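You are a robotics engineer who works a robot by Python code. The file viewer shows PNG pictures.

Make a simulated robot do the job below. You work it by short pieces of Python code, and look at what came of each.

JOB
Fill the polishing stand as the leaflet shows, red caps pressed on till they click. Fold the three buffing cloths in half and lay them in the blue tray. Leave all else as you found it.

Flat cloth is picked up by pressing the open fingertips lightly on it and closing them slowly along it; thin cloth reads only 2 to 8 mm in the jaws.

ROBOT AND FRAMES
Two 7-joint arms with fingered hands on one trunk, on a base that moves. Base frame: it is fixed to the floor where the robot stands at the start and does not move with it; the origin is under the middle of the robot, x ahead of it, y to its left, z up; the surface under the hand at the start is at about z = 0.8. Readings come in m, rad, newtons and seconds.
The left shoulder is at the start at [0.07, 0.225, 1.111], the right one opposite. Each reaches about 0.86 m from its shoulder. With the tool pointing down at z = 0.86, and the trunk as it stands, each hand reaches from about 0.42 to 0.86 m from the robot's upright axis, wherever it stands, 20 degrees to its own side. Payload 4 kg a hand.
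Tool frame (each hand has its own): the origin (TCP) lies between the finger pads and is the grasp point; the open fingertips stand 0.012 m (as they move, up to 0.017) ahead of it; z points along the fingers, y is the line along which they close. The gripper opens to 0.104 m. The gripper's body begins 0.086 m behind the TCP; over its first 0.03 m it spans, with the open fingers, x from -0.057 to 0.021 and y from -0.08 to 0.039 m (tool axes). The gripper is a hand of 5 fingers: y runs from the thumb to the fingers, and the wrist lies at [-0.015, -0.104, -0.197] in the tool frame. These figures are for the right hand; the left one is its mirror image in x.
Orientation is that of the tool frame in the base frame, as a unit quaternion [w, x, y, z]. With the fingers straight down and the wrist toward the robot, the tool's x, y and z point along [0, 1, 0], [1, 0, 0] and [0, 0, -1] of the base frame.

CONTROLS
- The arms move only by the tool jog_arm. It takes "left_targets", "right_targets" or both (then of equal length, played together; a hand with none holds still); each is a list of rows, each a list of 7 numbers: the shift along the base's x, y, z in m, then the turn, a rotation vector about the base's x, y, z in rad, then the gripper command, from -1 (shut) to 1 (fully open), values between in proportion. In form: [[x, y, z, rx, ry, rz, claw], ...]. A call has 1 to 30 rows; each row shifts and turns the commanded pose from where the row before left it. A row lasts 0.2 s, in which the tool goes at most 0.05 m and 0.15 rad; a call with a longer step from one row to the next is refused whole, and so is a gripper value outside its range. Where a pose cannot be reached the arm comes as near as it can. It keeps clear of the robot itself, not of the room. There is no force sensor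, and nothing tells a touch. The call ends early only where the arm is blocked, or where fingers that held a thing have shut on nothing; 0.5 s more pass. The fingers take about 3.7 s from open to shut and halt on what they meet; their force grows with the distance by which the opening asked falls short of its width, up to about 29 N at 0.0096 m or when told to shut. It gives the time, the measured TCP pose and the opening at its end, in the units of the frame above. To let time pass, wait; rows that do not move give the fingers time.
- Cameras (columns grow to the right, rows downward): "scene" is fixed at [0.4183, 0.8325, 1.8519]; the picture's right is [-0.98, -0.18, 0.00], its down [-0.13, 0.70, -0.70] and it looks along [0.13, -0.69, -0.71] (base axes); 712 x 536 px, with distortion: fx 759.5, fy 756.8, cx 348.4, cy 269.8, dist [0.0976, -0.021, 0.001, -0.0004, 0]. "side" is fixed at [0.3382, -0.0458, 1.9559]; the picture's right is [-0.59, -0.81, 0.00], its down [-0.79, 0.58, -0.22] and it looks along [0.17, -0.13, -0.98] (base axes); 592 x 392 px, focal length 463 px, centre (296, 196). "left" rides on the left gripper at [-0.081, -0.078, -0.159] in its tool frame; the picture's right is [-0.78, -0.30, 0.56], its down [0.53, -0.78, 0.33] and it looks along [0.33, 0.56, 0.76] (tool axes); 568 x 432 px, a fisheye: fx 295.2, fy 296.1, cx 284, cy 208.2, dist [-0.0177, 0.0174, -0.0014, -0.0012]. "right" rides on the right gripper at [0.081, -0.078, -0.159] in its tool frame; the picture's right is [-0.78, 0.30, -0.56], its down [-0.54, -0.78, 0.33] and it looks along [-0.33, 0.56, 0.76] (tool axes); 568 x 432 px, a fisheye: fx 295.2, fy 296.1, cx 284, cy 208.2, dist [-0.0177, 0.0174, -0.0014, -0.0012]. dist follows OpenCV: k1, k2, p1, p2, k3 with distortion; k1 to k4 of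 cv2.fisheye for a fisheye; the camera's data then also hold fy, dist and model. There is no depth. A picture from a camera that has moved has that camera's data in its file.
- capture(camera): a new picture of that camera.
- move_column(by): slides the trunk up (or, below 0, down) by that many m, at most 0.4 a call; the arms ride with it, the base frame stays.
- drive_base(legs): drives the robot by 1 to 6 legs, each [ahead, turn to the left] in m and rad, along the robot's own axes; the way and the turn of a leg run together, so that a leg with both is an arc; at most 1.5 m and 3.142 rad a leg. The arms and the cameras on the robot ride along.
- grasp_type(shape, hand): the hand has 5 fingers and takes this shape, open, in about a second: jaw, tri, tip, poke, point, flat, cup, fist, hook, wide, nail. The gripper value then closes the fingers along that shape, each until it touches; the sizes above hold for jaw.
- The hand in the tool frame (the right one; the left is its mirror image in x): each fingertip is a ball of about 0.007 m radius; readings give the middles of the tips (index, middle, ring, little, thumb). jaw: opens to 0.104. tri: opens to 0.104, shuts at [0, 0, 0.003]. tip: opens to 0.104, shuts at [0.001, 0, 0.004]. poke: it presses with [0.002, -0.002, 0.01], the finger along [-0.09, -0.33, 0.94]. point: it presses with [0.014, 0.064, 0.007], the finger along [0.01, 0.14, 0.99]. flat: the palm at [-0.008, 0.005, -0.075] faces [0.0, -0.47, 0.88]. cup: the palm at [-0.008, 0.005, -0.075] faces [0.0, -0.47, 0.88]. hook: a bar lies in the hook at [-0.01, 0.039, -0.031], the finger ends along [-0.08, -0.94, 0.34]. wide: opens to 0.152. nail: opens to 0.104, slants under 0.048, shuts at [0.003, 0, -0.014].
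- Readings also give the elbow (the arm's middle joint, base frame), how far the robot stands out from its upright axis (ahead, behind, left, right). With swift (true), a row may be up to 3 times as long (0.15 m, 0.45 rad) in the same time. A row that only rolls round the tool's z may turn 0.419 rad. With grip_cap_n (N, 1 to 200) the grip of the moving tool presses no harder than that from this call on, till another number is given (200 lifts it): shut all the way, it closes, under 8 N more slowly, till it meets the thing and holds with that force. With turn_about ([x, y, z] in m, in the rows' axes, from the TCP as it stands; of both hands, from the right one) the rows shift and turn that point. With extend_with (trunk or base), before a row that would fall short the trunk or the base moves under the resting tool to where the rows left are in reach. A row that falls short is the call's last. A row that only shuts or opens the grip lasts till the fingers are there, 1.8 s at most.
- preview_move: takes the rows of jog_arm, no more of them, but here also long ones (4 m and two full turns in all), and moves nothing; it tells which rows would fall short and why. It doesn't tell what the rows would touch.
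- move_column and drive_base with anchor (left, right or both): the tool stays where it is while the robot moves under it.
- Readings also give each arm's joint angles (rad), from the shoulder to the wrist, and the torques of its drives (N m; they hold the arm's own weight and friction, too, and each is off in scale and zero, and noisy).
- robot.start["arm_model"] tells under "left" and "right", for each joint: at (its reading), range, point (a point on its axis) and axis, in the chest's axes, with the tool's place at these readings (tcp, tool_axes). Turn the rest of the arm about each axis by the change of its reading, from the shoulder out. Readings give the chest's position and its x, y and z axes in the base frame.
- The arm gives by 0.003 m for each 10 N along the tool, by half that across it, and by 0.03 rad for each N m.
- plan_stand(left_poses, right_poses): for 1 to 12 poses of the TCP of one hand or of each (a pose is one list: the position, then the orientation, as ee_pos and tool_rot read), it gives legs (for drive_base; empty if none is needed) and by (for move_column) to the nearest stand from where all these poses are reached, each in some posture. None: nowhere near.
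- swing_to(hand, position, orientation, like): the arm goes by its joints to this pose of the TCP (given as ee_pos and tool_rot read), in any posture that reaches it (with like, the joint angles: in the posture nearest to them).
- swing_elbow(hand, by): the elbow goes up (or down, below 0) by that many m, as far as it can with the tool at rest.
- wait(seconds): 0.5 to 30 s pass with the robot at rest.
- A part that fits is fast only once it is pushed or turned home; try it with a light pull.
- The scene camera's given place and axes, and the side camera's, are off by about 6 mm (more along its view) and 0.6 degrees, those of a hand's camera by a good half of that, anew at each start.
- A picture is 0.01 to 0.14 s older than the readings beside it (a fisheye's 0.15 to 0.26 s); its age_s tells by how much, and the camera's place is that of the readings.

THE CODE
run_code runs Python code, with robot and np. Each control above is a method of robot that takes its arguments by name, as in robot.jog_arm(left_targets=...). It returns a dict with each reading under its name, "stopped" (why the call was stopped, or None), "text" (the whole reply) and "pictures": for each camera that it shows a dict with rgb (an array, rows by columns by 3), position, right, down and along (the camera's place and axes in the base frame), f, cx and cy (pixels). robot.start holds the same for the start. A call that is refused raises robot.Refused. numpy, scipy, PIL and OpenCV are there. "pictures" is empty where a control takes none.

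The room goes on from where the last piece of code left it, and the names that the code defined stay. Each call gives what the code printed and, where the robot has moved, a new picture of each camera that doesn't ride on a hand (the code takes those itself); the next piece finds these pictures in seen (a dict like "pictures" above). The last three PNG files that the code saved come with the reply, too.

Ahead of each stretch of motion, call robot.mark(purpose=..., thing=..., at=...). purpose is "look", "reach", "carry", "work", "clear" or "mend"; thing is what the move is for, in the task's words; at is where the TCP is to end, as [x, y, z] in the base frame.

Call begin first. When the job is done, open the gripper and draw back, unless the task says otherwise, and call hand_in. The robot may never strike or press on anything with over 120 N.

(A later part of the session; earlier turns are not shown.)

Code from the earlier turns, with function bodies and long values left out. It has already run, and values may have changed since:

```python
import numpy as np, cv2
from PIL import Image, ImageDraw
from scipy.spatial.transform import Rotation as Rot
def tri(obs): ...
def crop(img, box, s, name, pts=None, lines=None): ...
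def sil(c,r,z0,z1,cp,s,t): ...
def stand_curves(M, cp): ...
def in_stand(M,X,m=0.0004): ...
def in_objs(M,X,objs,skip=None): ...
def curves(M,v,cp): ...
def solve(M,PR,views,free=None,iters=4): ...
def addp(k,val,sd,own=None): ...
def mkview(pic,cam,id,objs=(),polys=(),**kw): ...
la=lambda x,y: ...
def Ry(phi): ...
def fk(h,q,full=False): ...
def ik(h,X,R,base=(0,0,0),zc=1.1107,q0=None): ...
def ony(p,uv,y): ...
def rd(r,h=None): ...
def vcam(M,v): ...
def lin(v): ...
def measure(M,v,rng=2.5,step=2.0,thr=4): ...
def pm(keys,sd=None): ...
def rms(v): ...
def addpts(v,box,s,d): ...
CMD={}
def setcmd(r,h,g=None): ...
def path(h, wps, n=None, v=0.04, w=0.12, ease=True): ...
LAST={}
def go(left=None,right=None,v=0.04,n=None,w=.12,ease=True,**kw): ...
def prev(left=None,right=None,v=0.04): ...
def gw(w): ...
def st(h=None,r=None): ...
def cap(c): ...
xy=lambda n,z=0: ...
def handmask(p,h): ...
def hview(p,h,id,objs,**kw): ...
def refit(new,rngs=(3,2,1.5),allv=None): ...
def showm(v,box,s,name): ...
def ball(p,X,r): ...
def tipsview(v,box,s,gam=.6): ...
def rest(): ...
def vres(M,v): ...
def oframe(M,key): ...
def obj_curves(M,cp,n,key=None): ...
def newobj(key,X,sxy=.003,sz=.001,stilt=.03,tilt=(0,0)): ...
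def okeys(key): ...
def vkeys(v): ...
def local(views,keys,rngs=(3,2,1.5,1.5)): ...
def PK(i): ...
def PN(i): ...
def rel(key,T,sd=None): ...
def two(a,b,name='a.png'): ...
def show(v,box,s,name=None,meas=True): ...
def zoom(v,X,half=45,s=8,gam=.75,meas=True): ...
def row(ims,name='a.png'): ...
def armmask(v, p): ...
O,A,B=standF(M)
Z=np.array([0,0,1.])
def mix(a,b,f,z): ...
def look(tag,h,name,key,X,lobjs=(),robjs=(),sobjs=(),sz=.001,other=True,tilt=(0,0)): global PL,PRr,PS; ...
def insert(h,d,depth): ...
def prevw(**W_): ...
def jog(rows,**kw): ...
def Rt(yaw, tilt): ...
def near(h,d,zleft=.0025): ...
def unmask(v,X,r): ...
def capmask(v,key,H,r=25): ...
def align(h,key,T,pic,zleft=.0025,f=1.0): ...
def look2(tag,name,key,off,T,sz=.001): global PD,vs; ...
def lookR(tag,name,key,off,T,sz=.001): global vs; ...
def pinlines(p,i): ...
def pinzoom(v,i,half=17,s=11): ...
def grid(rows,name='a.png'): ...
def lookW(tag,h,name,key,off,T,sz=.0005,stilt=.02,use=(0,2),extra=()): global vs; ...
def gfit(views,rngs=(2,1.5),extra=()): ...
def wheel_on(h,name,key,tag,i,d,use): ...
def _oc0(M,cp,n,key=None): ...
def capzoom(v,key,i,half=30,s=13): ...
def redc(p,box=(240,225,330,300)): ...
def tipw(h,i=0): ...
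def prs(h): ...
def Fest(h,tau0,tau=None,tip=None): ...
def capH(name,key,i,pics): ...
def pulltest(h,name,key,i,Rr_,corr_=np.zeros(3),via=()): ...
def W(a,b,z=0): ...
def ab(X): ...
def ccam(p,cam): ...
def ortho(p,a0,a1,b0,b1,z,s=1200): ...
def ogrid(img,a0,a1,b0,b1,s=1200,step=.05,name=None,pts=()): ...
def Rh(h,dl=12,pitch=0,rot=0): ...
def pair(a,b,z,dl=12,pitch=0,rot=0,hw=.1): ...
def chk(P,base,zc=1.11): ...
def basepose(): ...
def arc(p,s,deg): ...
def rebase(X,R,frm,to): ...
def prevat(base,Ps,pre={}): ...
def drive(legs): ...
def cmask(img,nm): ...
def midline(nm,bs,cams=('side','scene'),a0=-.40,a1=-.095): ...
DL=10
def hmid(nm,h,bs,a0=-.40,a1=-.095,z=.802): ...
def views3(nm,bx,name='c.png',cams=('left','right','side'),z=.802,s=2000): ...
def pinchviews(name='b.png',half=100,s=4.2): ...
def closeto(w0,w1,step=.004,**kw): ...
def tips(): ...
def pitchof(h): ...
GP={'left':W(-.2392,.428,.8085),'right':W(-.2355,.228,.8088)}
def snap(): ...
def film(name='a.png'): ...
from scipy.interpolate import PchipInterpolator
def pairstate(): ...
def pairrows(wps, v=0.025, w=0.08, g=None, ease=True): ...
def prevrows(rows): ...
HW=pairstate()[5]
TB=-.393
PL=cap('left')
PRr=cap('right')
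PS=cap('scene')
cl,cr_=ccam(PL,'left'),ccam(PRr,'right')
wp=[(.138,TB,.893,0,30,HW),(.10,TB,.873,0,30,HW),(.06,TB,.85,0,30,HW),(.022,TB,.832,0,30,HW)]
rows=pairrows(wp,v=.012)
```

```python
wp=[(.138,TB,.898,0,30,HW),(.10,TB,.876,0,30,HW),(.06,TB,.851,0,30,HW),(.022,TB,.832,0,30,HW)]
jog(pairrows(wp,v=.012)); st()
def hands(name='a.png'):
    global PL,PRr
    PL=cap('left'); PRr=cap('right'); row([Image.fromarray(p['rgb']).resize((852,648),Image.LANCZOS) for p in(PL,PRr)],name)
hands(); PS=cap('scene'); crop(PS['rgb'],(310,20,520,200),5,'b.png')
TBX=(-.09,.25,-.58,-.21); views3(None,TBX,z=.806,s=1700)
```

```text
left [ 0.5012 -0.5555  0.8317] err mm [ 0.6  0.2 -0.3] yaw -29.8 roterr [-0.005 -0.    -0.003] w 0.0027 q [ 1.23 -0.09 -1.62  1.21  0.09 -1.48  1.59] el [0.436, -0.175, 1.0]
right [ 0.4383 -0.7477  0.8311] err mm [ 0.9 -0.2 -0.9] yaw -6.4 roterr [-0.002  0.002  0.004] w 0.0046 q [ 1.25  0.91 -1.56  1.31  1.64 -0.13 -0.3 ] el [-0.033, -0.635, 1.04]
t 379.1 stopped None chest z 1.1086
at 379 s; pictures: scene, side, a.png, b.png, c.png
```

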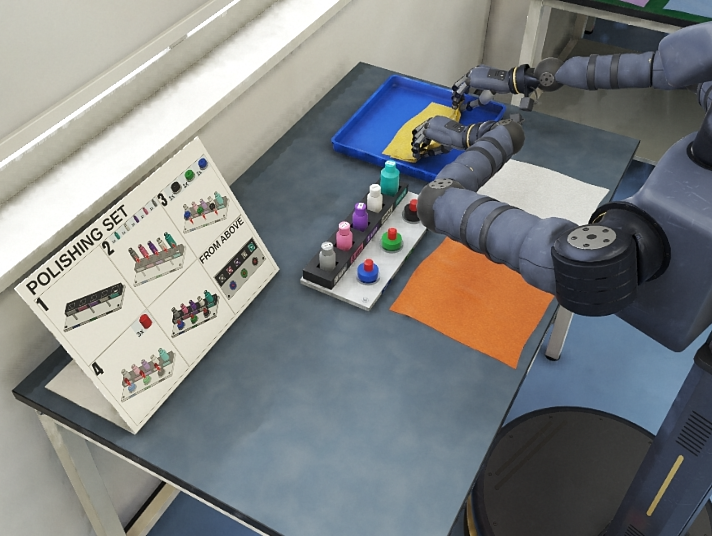

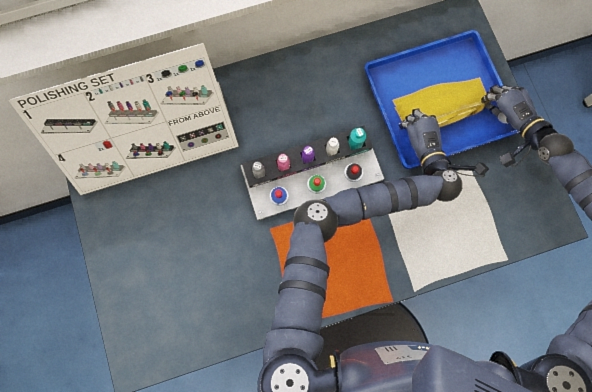

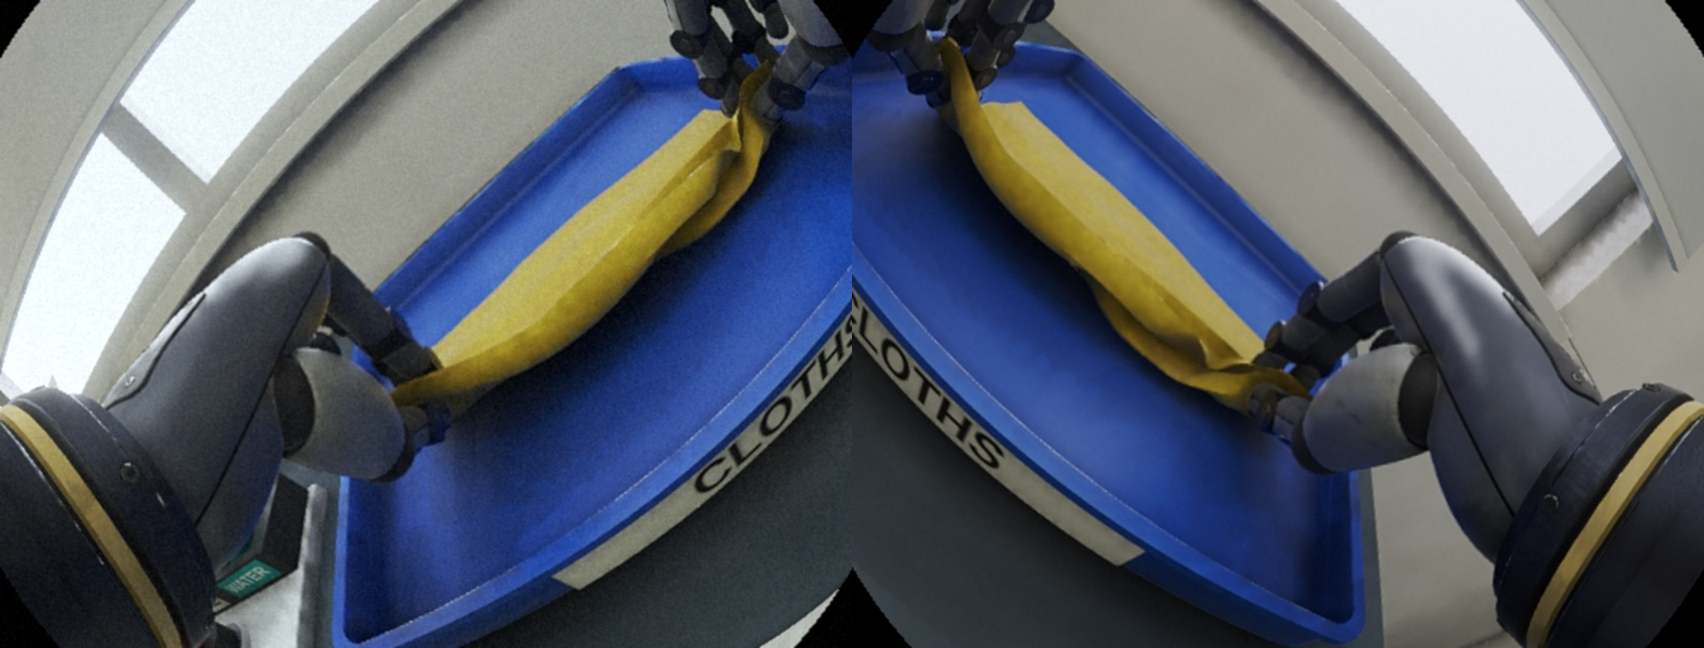

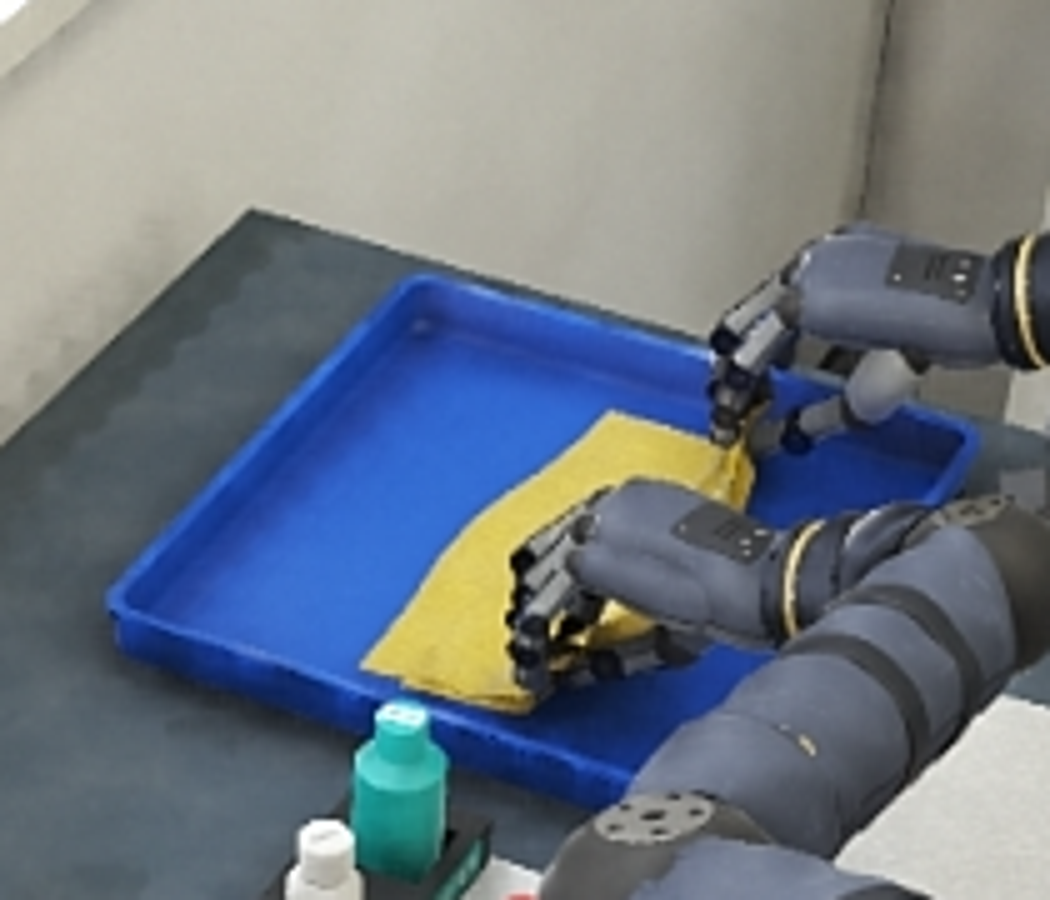

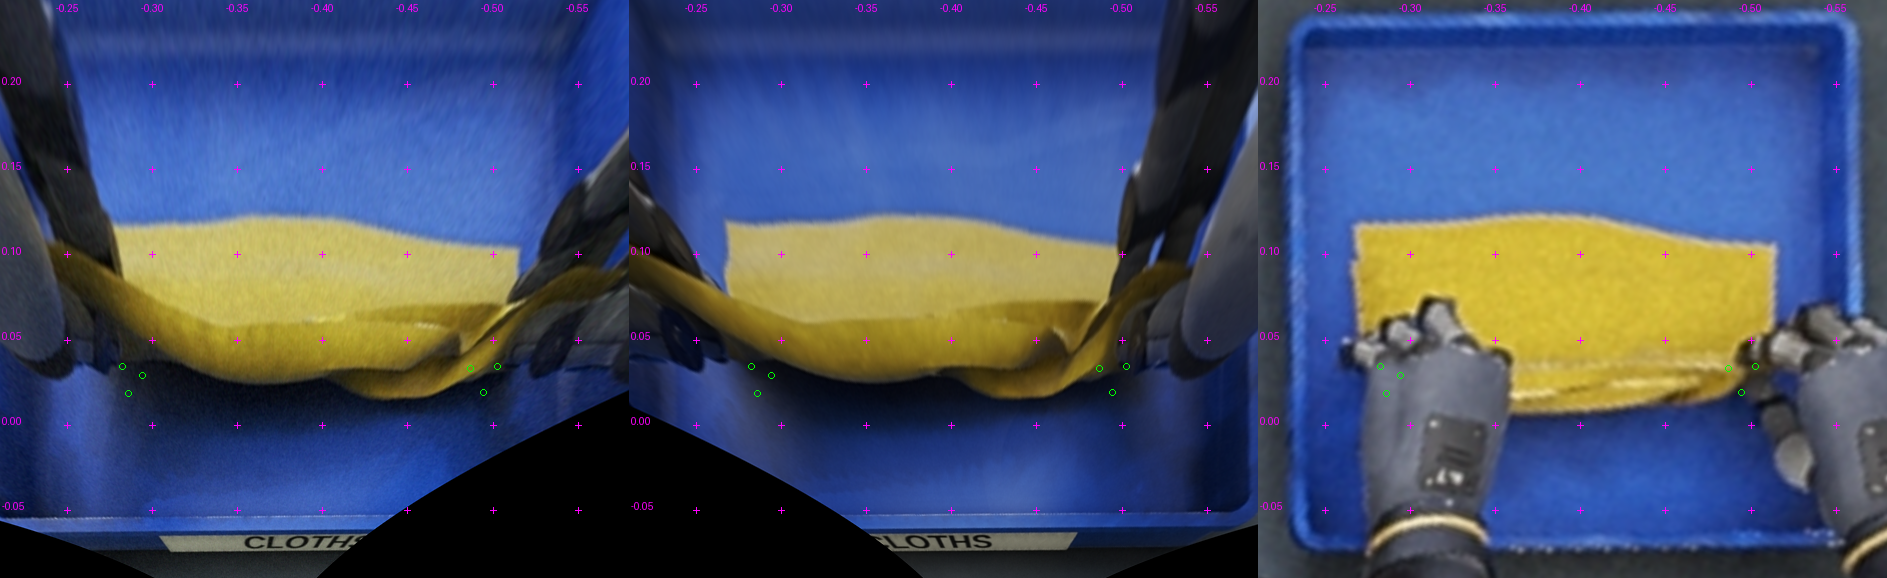

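```python
jog(pairrows([(.003,TB,.831,0,31,HW)],v=.008))
robot.mark(purpose='clear',thing='yellow buffing cloth',at=W(-.10,-.493,.92).tolist())
jog({h:[[0,0,0,0,0,0,gw(.022)]] for h in GP},grip_cap_n=200); st()
hands('b.png')
jog(pairrows([(-.018,TB,.841,0,31,HW,gw(.024)),(-.042,TB,.86,0,28,HW,gw(.028))],v=.01)); st()
hands(); views3(None,TBX,z=.808,s=1700)
```

```text
left [ 0.4836 -0.5496  0.8311] err mm [1.  0.1 0.1] yaw -29.9 roterr [-0.003  0.002 -0.003] w 0.0221 q [ 1.22 -0.09 -1.64  1.26  0.07 -1.54  1.61] el [0.434, -0.175, 0.996]
right [ 0.4202 -0.7415  0.8303] err mm [ 0.8  0.1 -0.7] yaw -6.3 roterr [-0.001  0.001  0.005] w 0.0227 q [ 1.24  0.97 -1.58  1.39  1.46 -0.09 -0.12] el [-0.053, -0.636, 1.043]
t 381.1 stopped None chest z 1.1083
left [ 0.4397 -0.536   0.86  ] err mm [-0.1 -0.3  0. ] yaw -29.8 roterr [-0.004 -0.005 -0.004] w 0.0259 q [ 1.25 -0.1  -1.6   1.41  0.13 -1.69  1.58] el [0.435, -0.179, 1.0051]
right [ 0.3772 -0.7276  0.8595] err mm [ 0.6 -0.1 -0.5] yaw -6.7 roterr [-0.002 -0.     0.003] w 0.0284 q [ 1.2   1.12 -1.44  1.59  1.26 -0.24  0.07] el [-0.101, -0.634, 1.052]
t 382.9 stopped None chest z 1.1075
at 383 s; pictures: scene, side, b.png, a.png, c.png
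```

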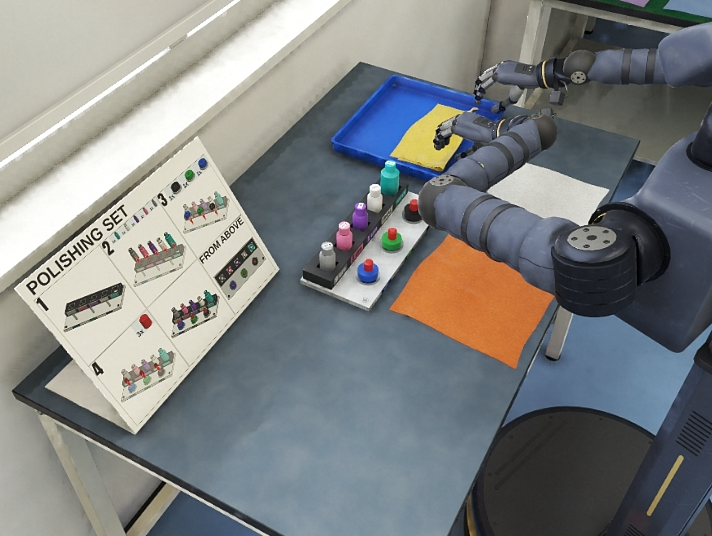

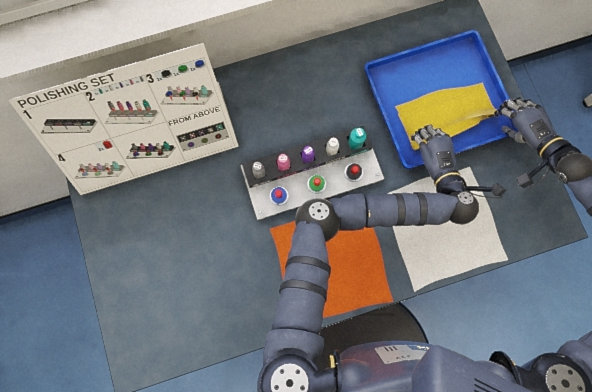

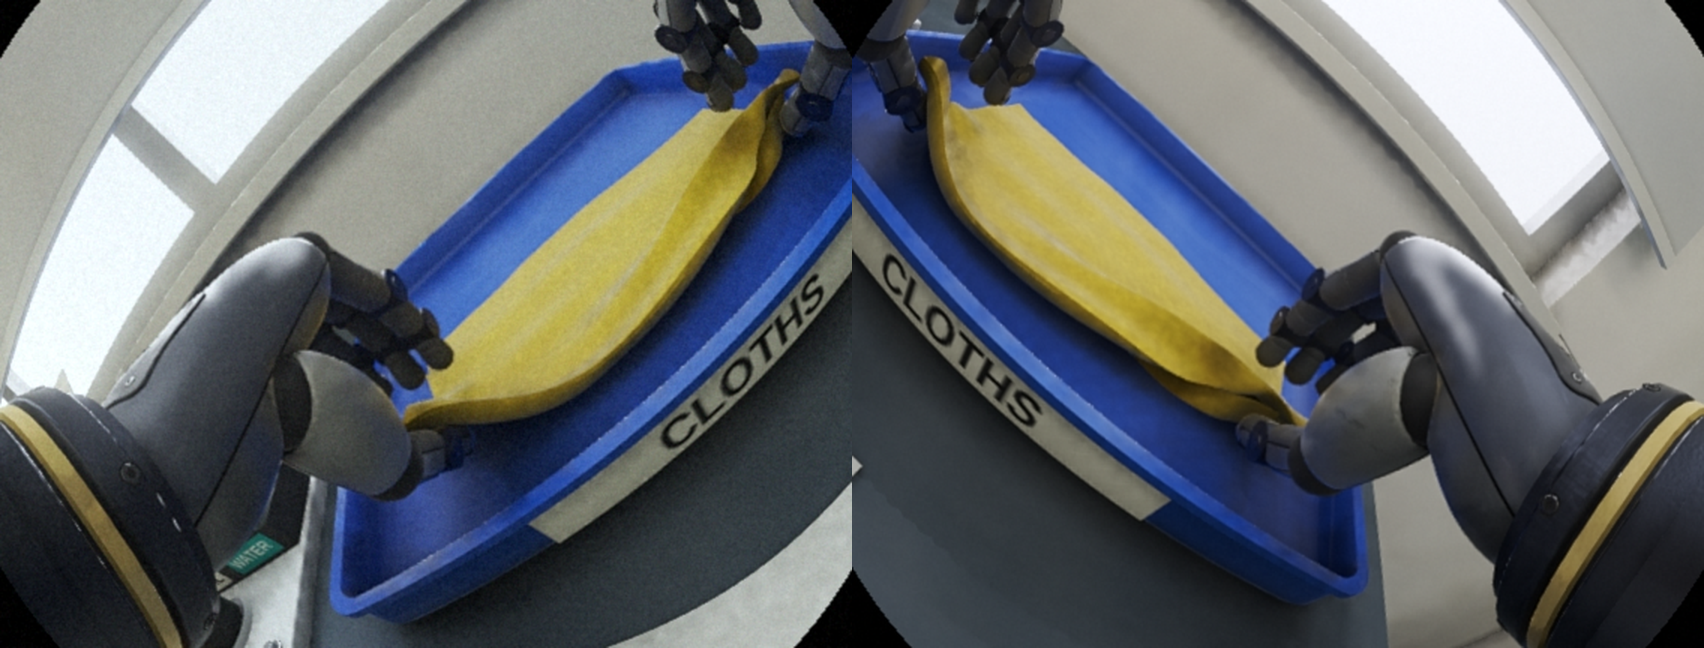

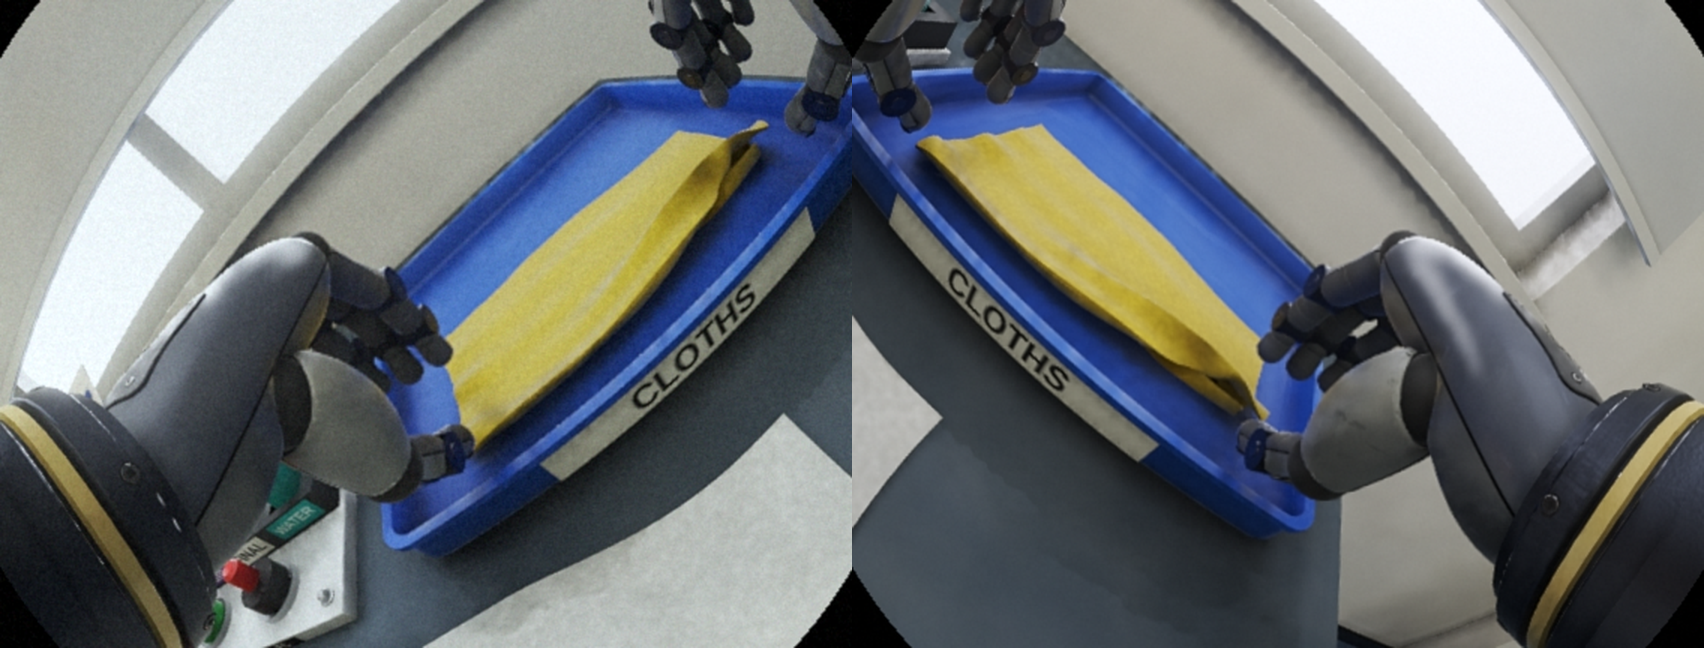

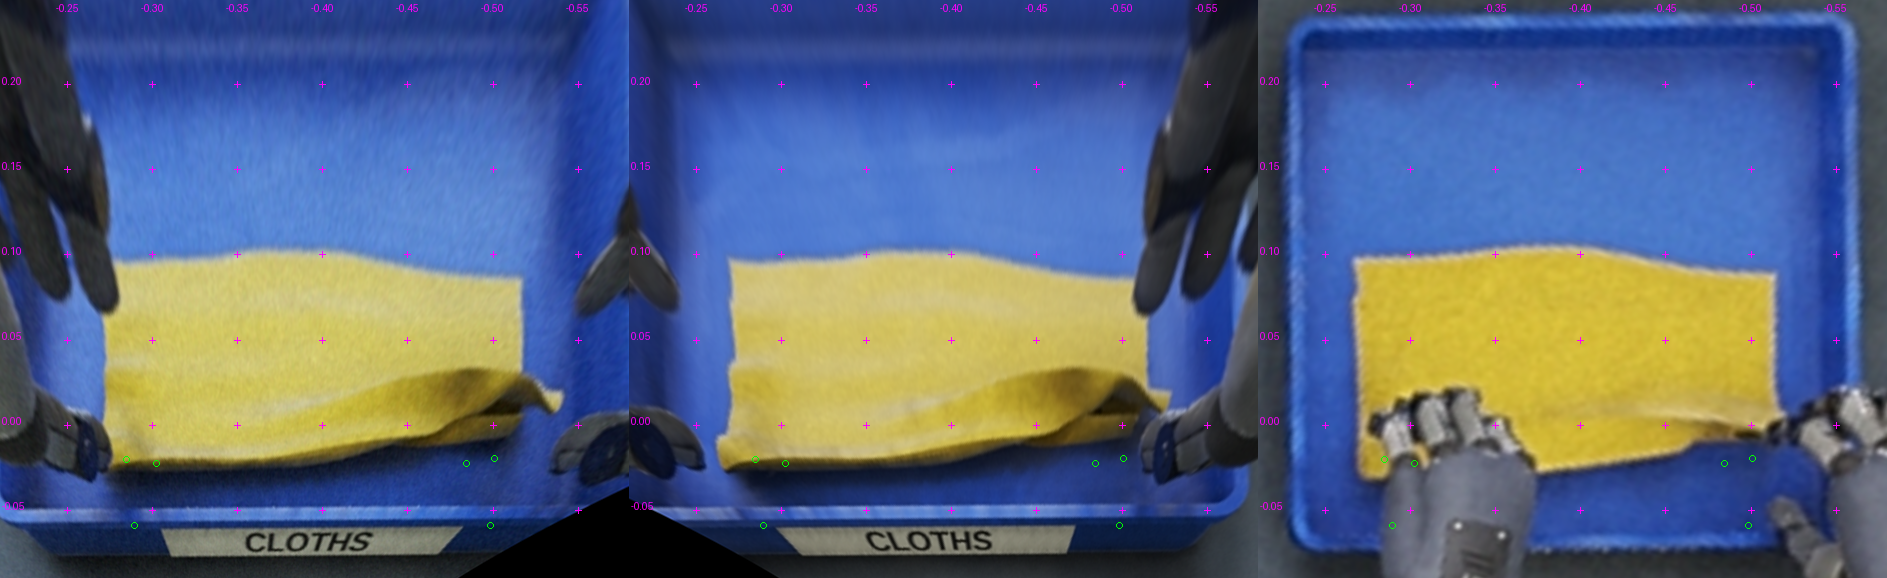

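```python
SP={'left':W(.020,-.308,.8168),'right':W(.036,-.482,.8168)}
RS={h:Rh(h,16,2) for h in SP}
wl={h:[(SP[h]+.032*Z-.008*A,RS[h],gw(.008)),(SP[h]+.008*Z,RS[h],gw(.008))] for h in SP}
prevw(**wl)
robot.mark(purpose='mend',thing='yellow buffing cloth',at=SP['right'].tolist())
go(**wl,v=.015,w=.09); tau={h:np.array(LAST[h+'_joint torques']) for h in SP}; st(); tips()
go(**{h:[(SP[h],None,None)] for h in SP},v=.004); st(); tips()
hands(); views3(None,TBX,z=.807,s=1700)
```

```text
every row is in reach
left fingertips at the last pose, as now bent (base frame): [[0.508, -0.587, 0.821], [0.518, -0.573, 0.821], [0.527, -0.559, 0.825], [0.537, -0.547, 0.838], [0.477, -0.558, 0.821]]
right fingertips at the last pose, as now bent (base frame): [[0.476, -0.735, 0.821], [0.476, -0.752, 0.821], [0.475, -0.769, 0.825], [0.476, -0.783, 0.838], [0.433, -0.74, 0.821]]
left [ 0.4944 -0.5705  0.8241] err mm [ 0.7 -0.3 -0.7] yaw -34.2 roterr [0.001 0.001 0.   ] w 0.007 q [ 1.33 -0.12 -1.47  0.96  0.66 -1.28  1.22] el [0.437, -0.188, 1.032]
right [ 0.4555 -0.7403  0.824 ] err mm [ 1.   0.2 -0.8] yaw -2.3 roterr [ 0.003  0.001 -0.001] w 0.0081 q [ 1.38  0.62 -1.48  0.88  1.74 -0.82 -0.46] el [0.065, -0.617, 1.0559]
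t 385.0 stopped None chest z 1.1078
left F [0. 0. 0.] tips a [0.0297, 0.0351, 0.0092] z [0.82, 0.8211, 0.8248, 0.8208] w 0.007
right F [0. 0. 0.] tips a [0.0456, 0.051, 0.0257] z [0.82, 0.8205, 0.8243, 0.8212] w 0.0081
left [ 0.4938 -0.5701  0.8173] err mm [0.1 0.1 0.5] yaw -34.2 roterr [ 0.    -0.002  0.   ] w 0.0073 q [ 1.32 -0.12 -1.47  0.96  0.65 -1.27  1.23] el [0.435, -0.188, 1.028]
right [ 0.4553 -0.7407  0.8174] err mm [ 0.8 -0.2  0.6] yaw -2.3 roterr [ 0.    -0.002 -0.001] w 0.0081 q [ 1.36  0.62 -1.48  0.87  1.74 -0.81 -0.48] el [0.066, -0.616, 1.052]
t 386.0 stopped None chest z 1.1078
left F [ 2.5 -2.2 -0.5] tips a [0.0291, 0.0344, 0.0101] z [0.8132, 0.8143, 0.818, 0.8135] w 0.0073
right F [ 0.7 -0.2  1.1] tips a [0.0456, 0.0509, 0.0257] z [0.8134, 0.814, 0.8178, 0.8146] w 0.0081
at 386 s; pictures: scene, side, a.png, c.png
```

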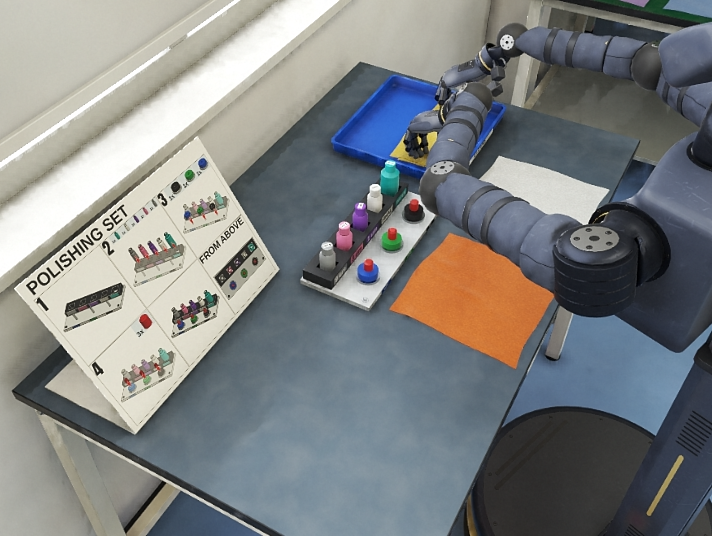

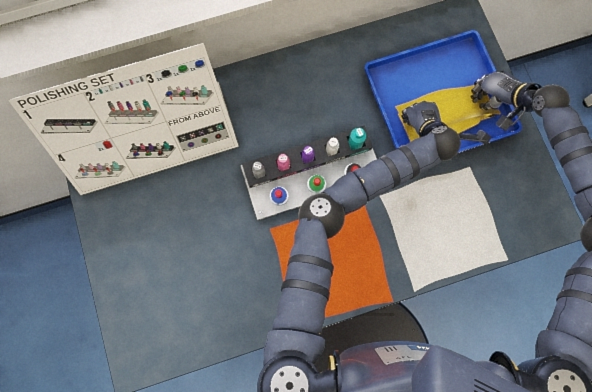

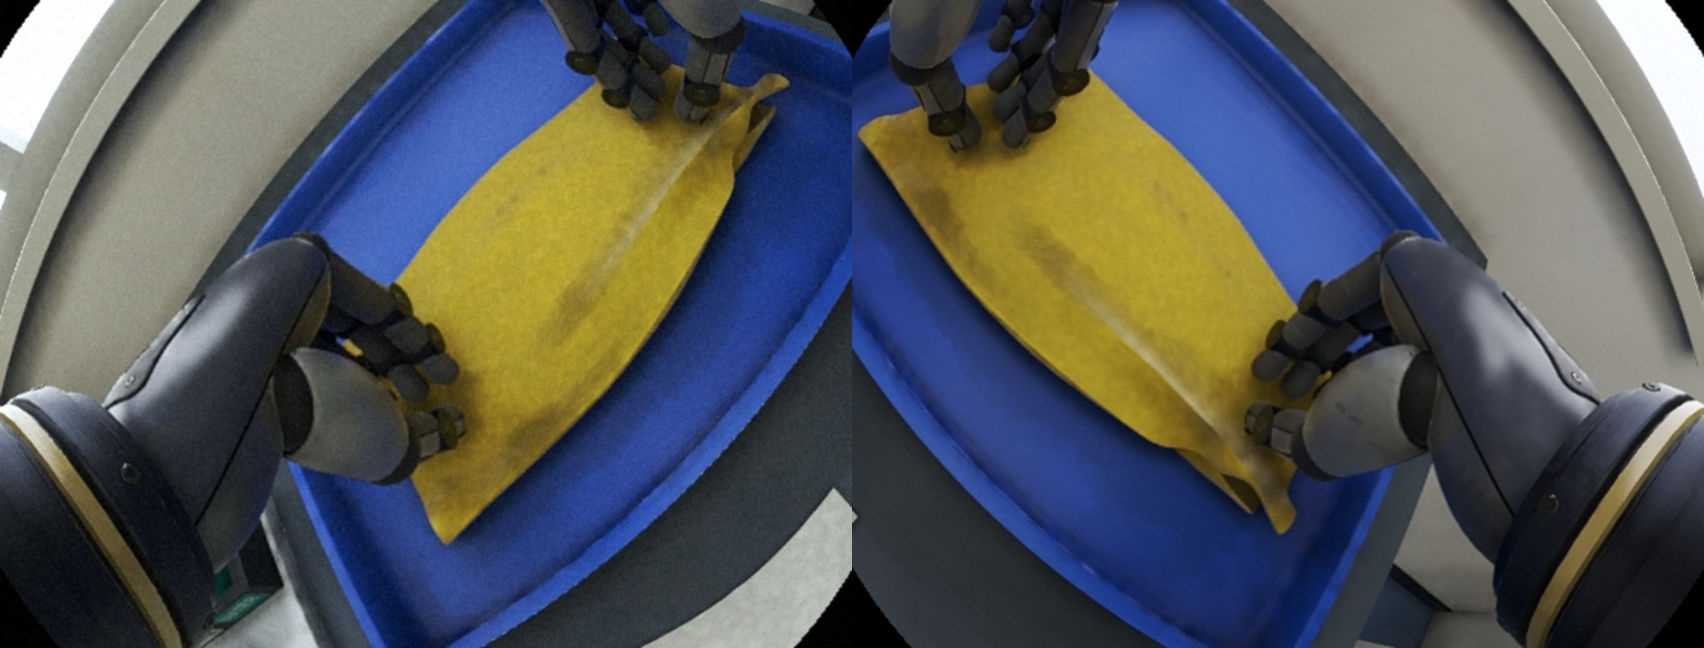

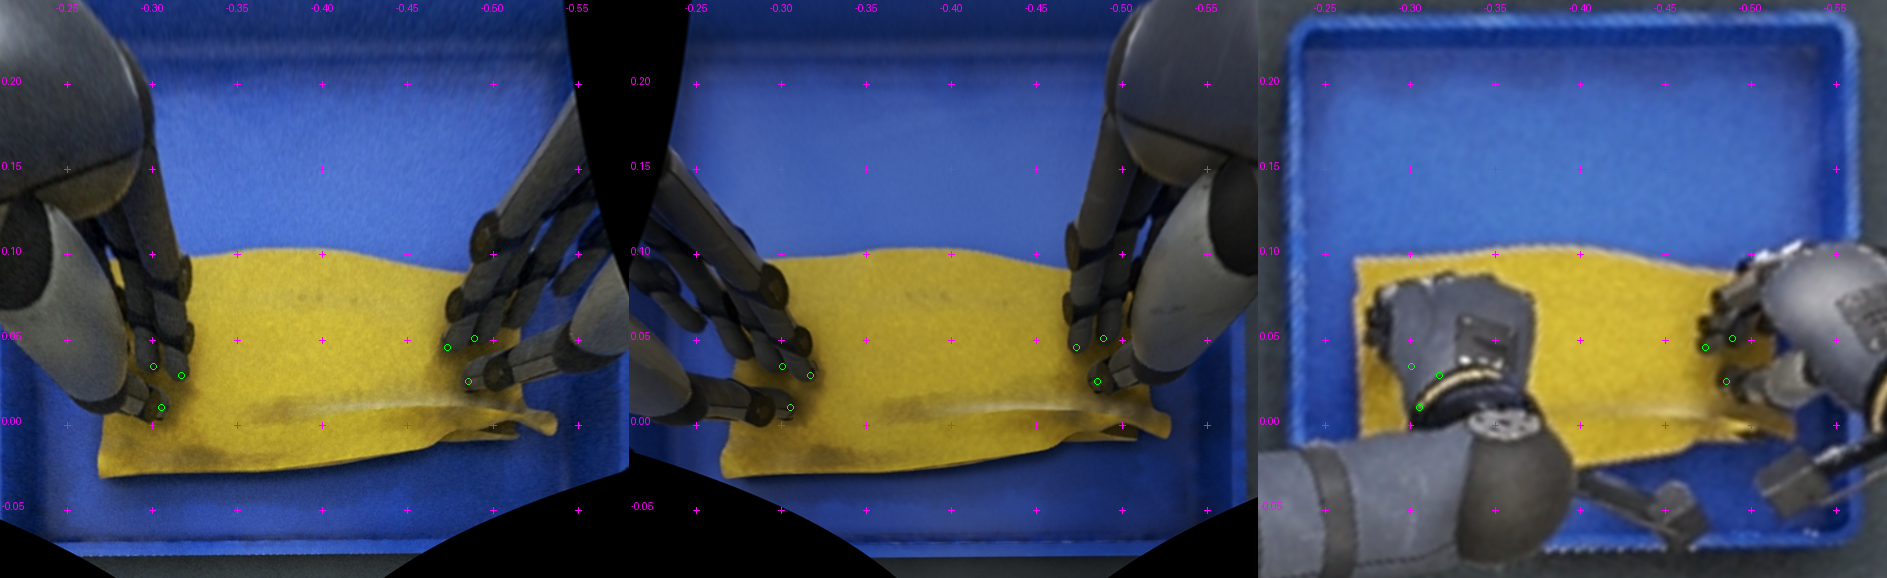

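```python
robot.mark(purpose='mend',thing='yellow buffing cloth',at=(SP['right']-.024*A).tolist())
go(**{h:[(SP[h]-.001*Z-.002*A,None,None),(SP[h]-.001*Z-.014*A,None,None)] for h in SP},v=.004); st(); tips()
hands(); views3(None,TBX,z=.807,s=1700); PS=cap('scene'); crop(PS['rgb'],(370,90,480,180),9,'b.png')
```

```text
left [ 0.4807 -0.5657  0.8172] err mm [0.3 0.2 1.4] yaw -34.2 roterr [-0.003 -0.001  0.   ] w 0.0078 q [ 1.31 -0.11 -1.47  1.02  0.64 -1.31  1.26] el [0.437, -0.185, 1.025]
right [ 0.4424 -0.7355  0.8172] err mm [1.2 0.6 1.4] yaw -2.3 roterr [ 0.    -0.002 -0.001] w 0.0078 q [ 1.36  0.67 -1.48  0.97  1.72 -0.8  -0.42] el [0.048, -0.623, 1.053]
t 387.5 stopped None chest z 1.1078
left F [ 2.2 -1.2  1.4] tips a [0.0142, 0.0206, -0.0037] z [0.8136, 0.8142, 0.8179, 0.8134] w 0.0078
right F [0.8 0.3 3.1] tips a [0.0317, 0.0375, 0.0124] z [0.8132, 0.8135, 0.8176, 0.8137] w 0.0078
at 388 s; pictures: scene, side, a.png, c.png, b.png
```

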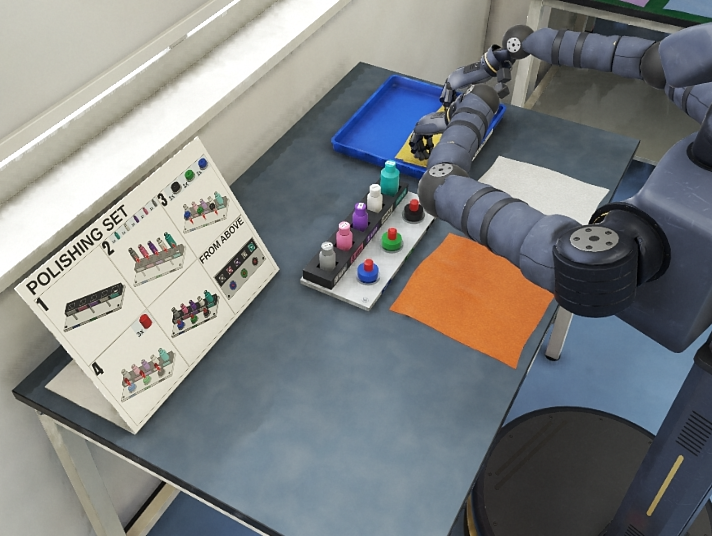

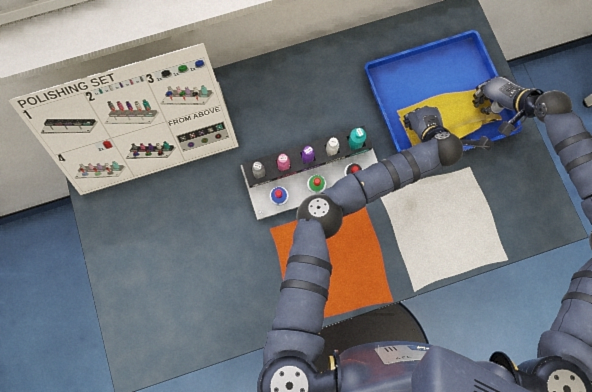

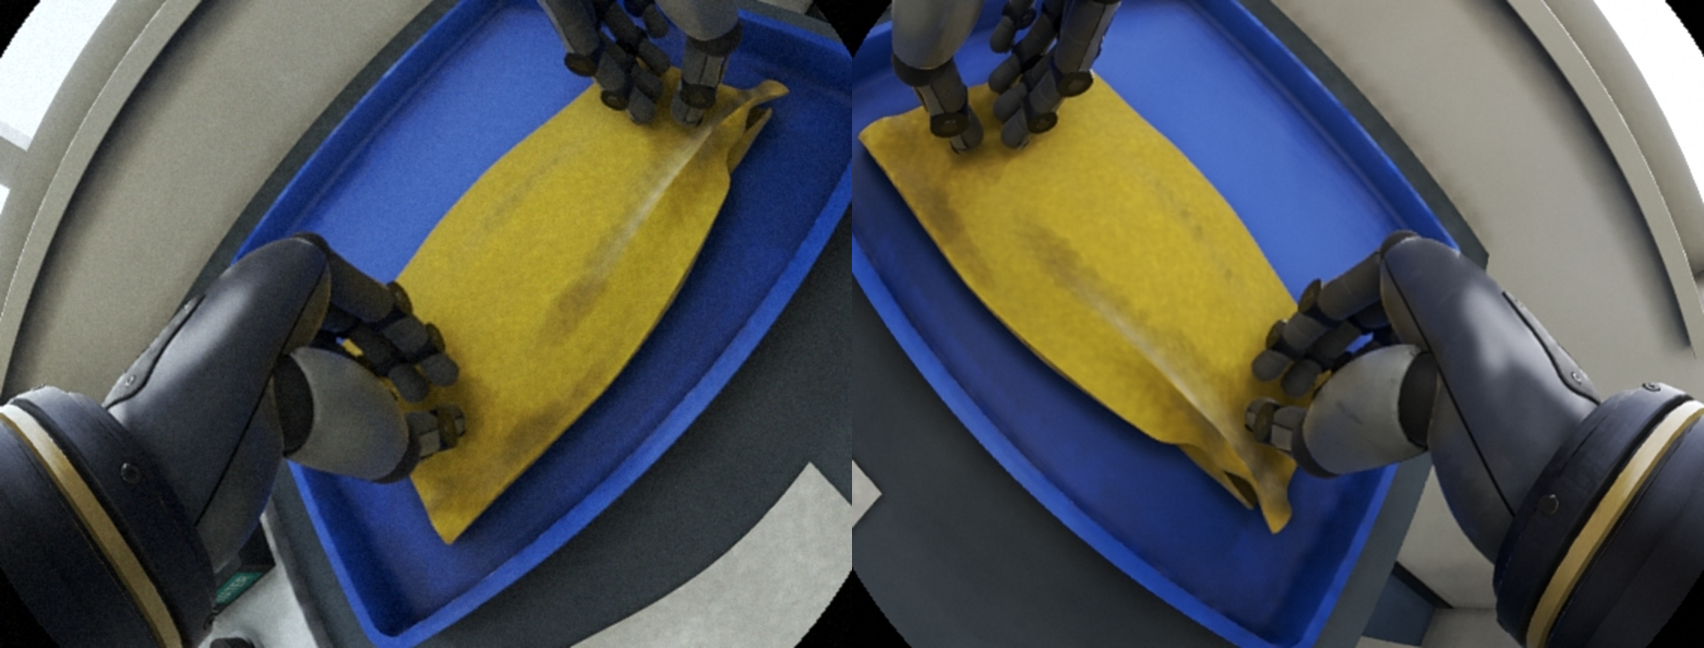

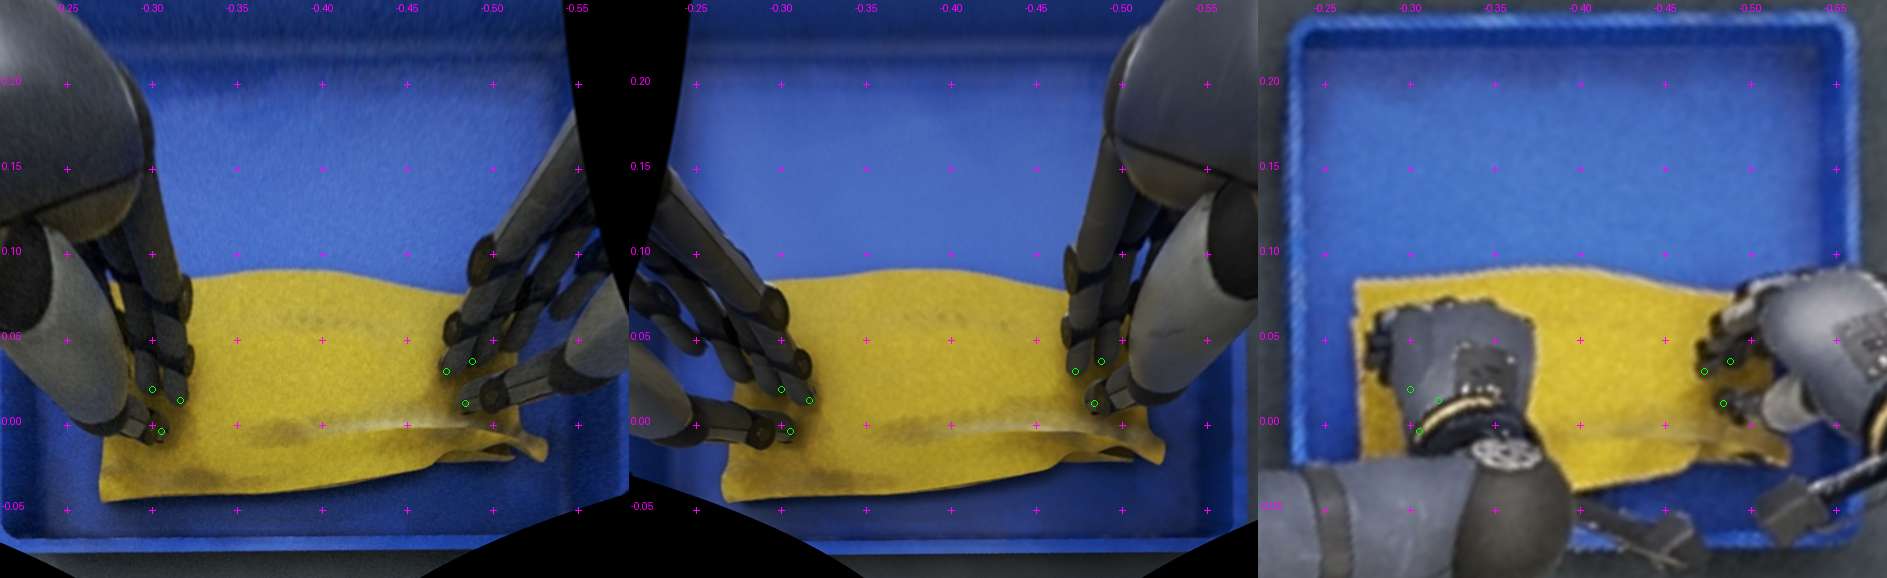

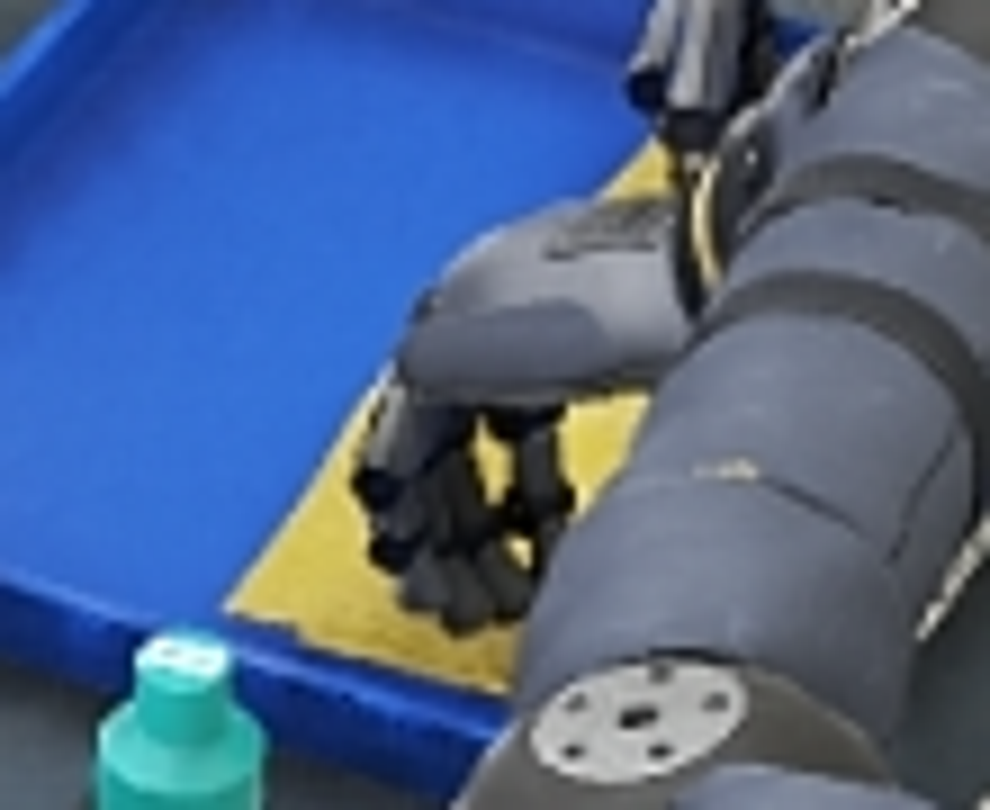

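```python
OPEN=.055
B1=basepose(); P2_=arc(B1,-.126,20); print(B1,P2_)
tgt=pair(-.241,.028,.93,DL,0,-3.2,.1); tg={h:rebase(*tgt[h],P2_,B1) for h in tgt}
wl={h:[(CMD[h]['p']+.03*Z,None,None),(mix(CMD[h]['p'],tg[h][0],.4,.92)-.025*A,None,gw(.03)),(tg[h][0],tg[h][1],gw(OPEN))] for h in tg}
prevw(**wl); print([ab(tg[h][0]) for h in tg])
robot.mark(purpose='clear',thing='yellow buffing cloth',at=tg['right'][0].tolist())
go(**wl,v=.035); st()
robot.mark(purpose='reach',thing='orange buffing cloth',at=tgt['right'][0].tolist())
drive([(-.126,20)]); st(); print(pairstate())
views3(None,TBX,z=.807,s=2000,cams=('side','scene','right'))
```

```text
(np.float64(-0.5721783297872753), np.float64(0.0015041242660142912), np.float64(-18.43676719726327)) (np.float64(-0.6961829955301977), np.float64(0.019896857926411854), np.float64(1.5632328027367315))
every row is in reach
left fingertips at the last pose, as now bent (base frame): [[0.459, -0.303, 0.926], [0.473, -0.293, 0.925], [0.487, -0.283, 0.929], [0.5, -0.275, 0.941], [0.45, -0.283, 0.926]]
right fingertips at the last pose, as now bent (base frame): [[0.337, -0.442, 0.925], [0.329, -0.457, 0.925], [0.321, -0.471, 0.929], [0.315, -0.485, 0.941], [0.316, -0.435, 0.926]]
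[array([-0.1023, -0.0546]), array([-0.1811, -0.2385])]
left [ 0.4567 -0.2905  0.9293] err mm [-0.1  0.9 -0.7] yaw -51.6 roterr [-0.004 -0.001 -0.002] w 0.0537 q [ 1.44  0.77 -1.36  2.26  0.97 -1.48  1.21] el [0.547, 0.072, 1.08]
right [ 0.3251 -0.4414  0.93  ] err mm [ 0.6 -0.1  0. ] yaw -31.5 roterr [-0.003 -0.004 -0.001] w 0.054 q [ 1.66  0.77 -1.59  2.32  1.   -1.5   1.5 ] el [0.023, -0.633, 1.13]
t 390.6 stopped None chest z 1.1079
base [-0.692  0.027  1.559] stopped None
left [ 0.3911 -0.0754  0.929 ] err mm [0. 0. 0.] yaw -31.4 roterr [0. 0. 0.] w 0.0537 q [ 1.44  0.76 -1.36  2.26  0.97 -1.49  1.21] el [0.351, 0.297, 1.08]
right [ 0.3191 -0.262   0.9291] err mm [0. 0. 0.] yaw -11.3 roterr [0. 0. 0.] w 0.054 q [ 1.66  0.77 -1.59  2.32  1.   -1.49  1.49] el [0.101, -0.546, 1.129]
t 392.7 stopped None chest z 1.1079
[-0.2373  0.03    0.9291 -2.8667  0.0441  0.1   ]
at 393 s; pictures: scene, side
```

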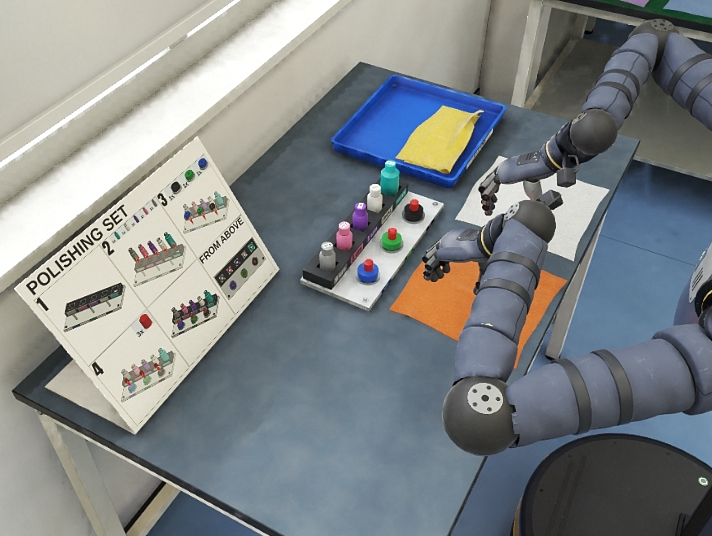

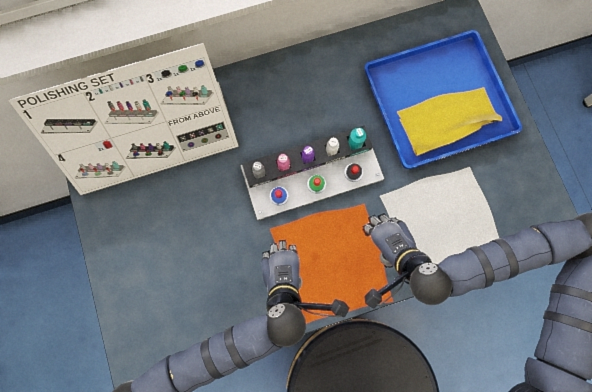

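```python
for h in('left','right'): hmid('orange',h,[.135,.128,.08,.03,-.02,-.072,-.08])
views3('orange',(-.40,-.08,-.14,.19),'a.png')
views3(None,TBX,z=.807,s=2000,cams=('side','scene'),name='b.png')
```

```text
left far/near [[-0.1105, -0.3585], [-0.111, -0.3575], [-0.111, -0.3585], [-0.109, -0.3625], [-0.116, -0.3645], [-0.1235, -0.3335], [-0.124, -0.328]] mid [-0.2345 -0.2342 -0.2348 -0.2358 -0.2402 -0.2285 -0.226 ]
right far/near [[-0.111, -0.336], [-0.1115, -0.3425], [-0.1115, -0.3585], [-0.1095, -0.363], [-0.1165, -0.3645], [-0.124, -0.373], [-0.124, -0.374]] mid [-0.2235 -0.227  -0.235  -0.2362 -0.2405 -0.2485 -0.249 ]
at 393 s; pictures: a.png, b.png
```

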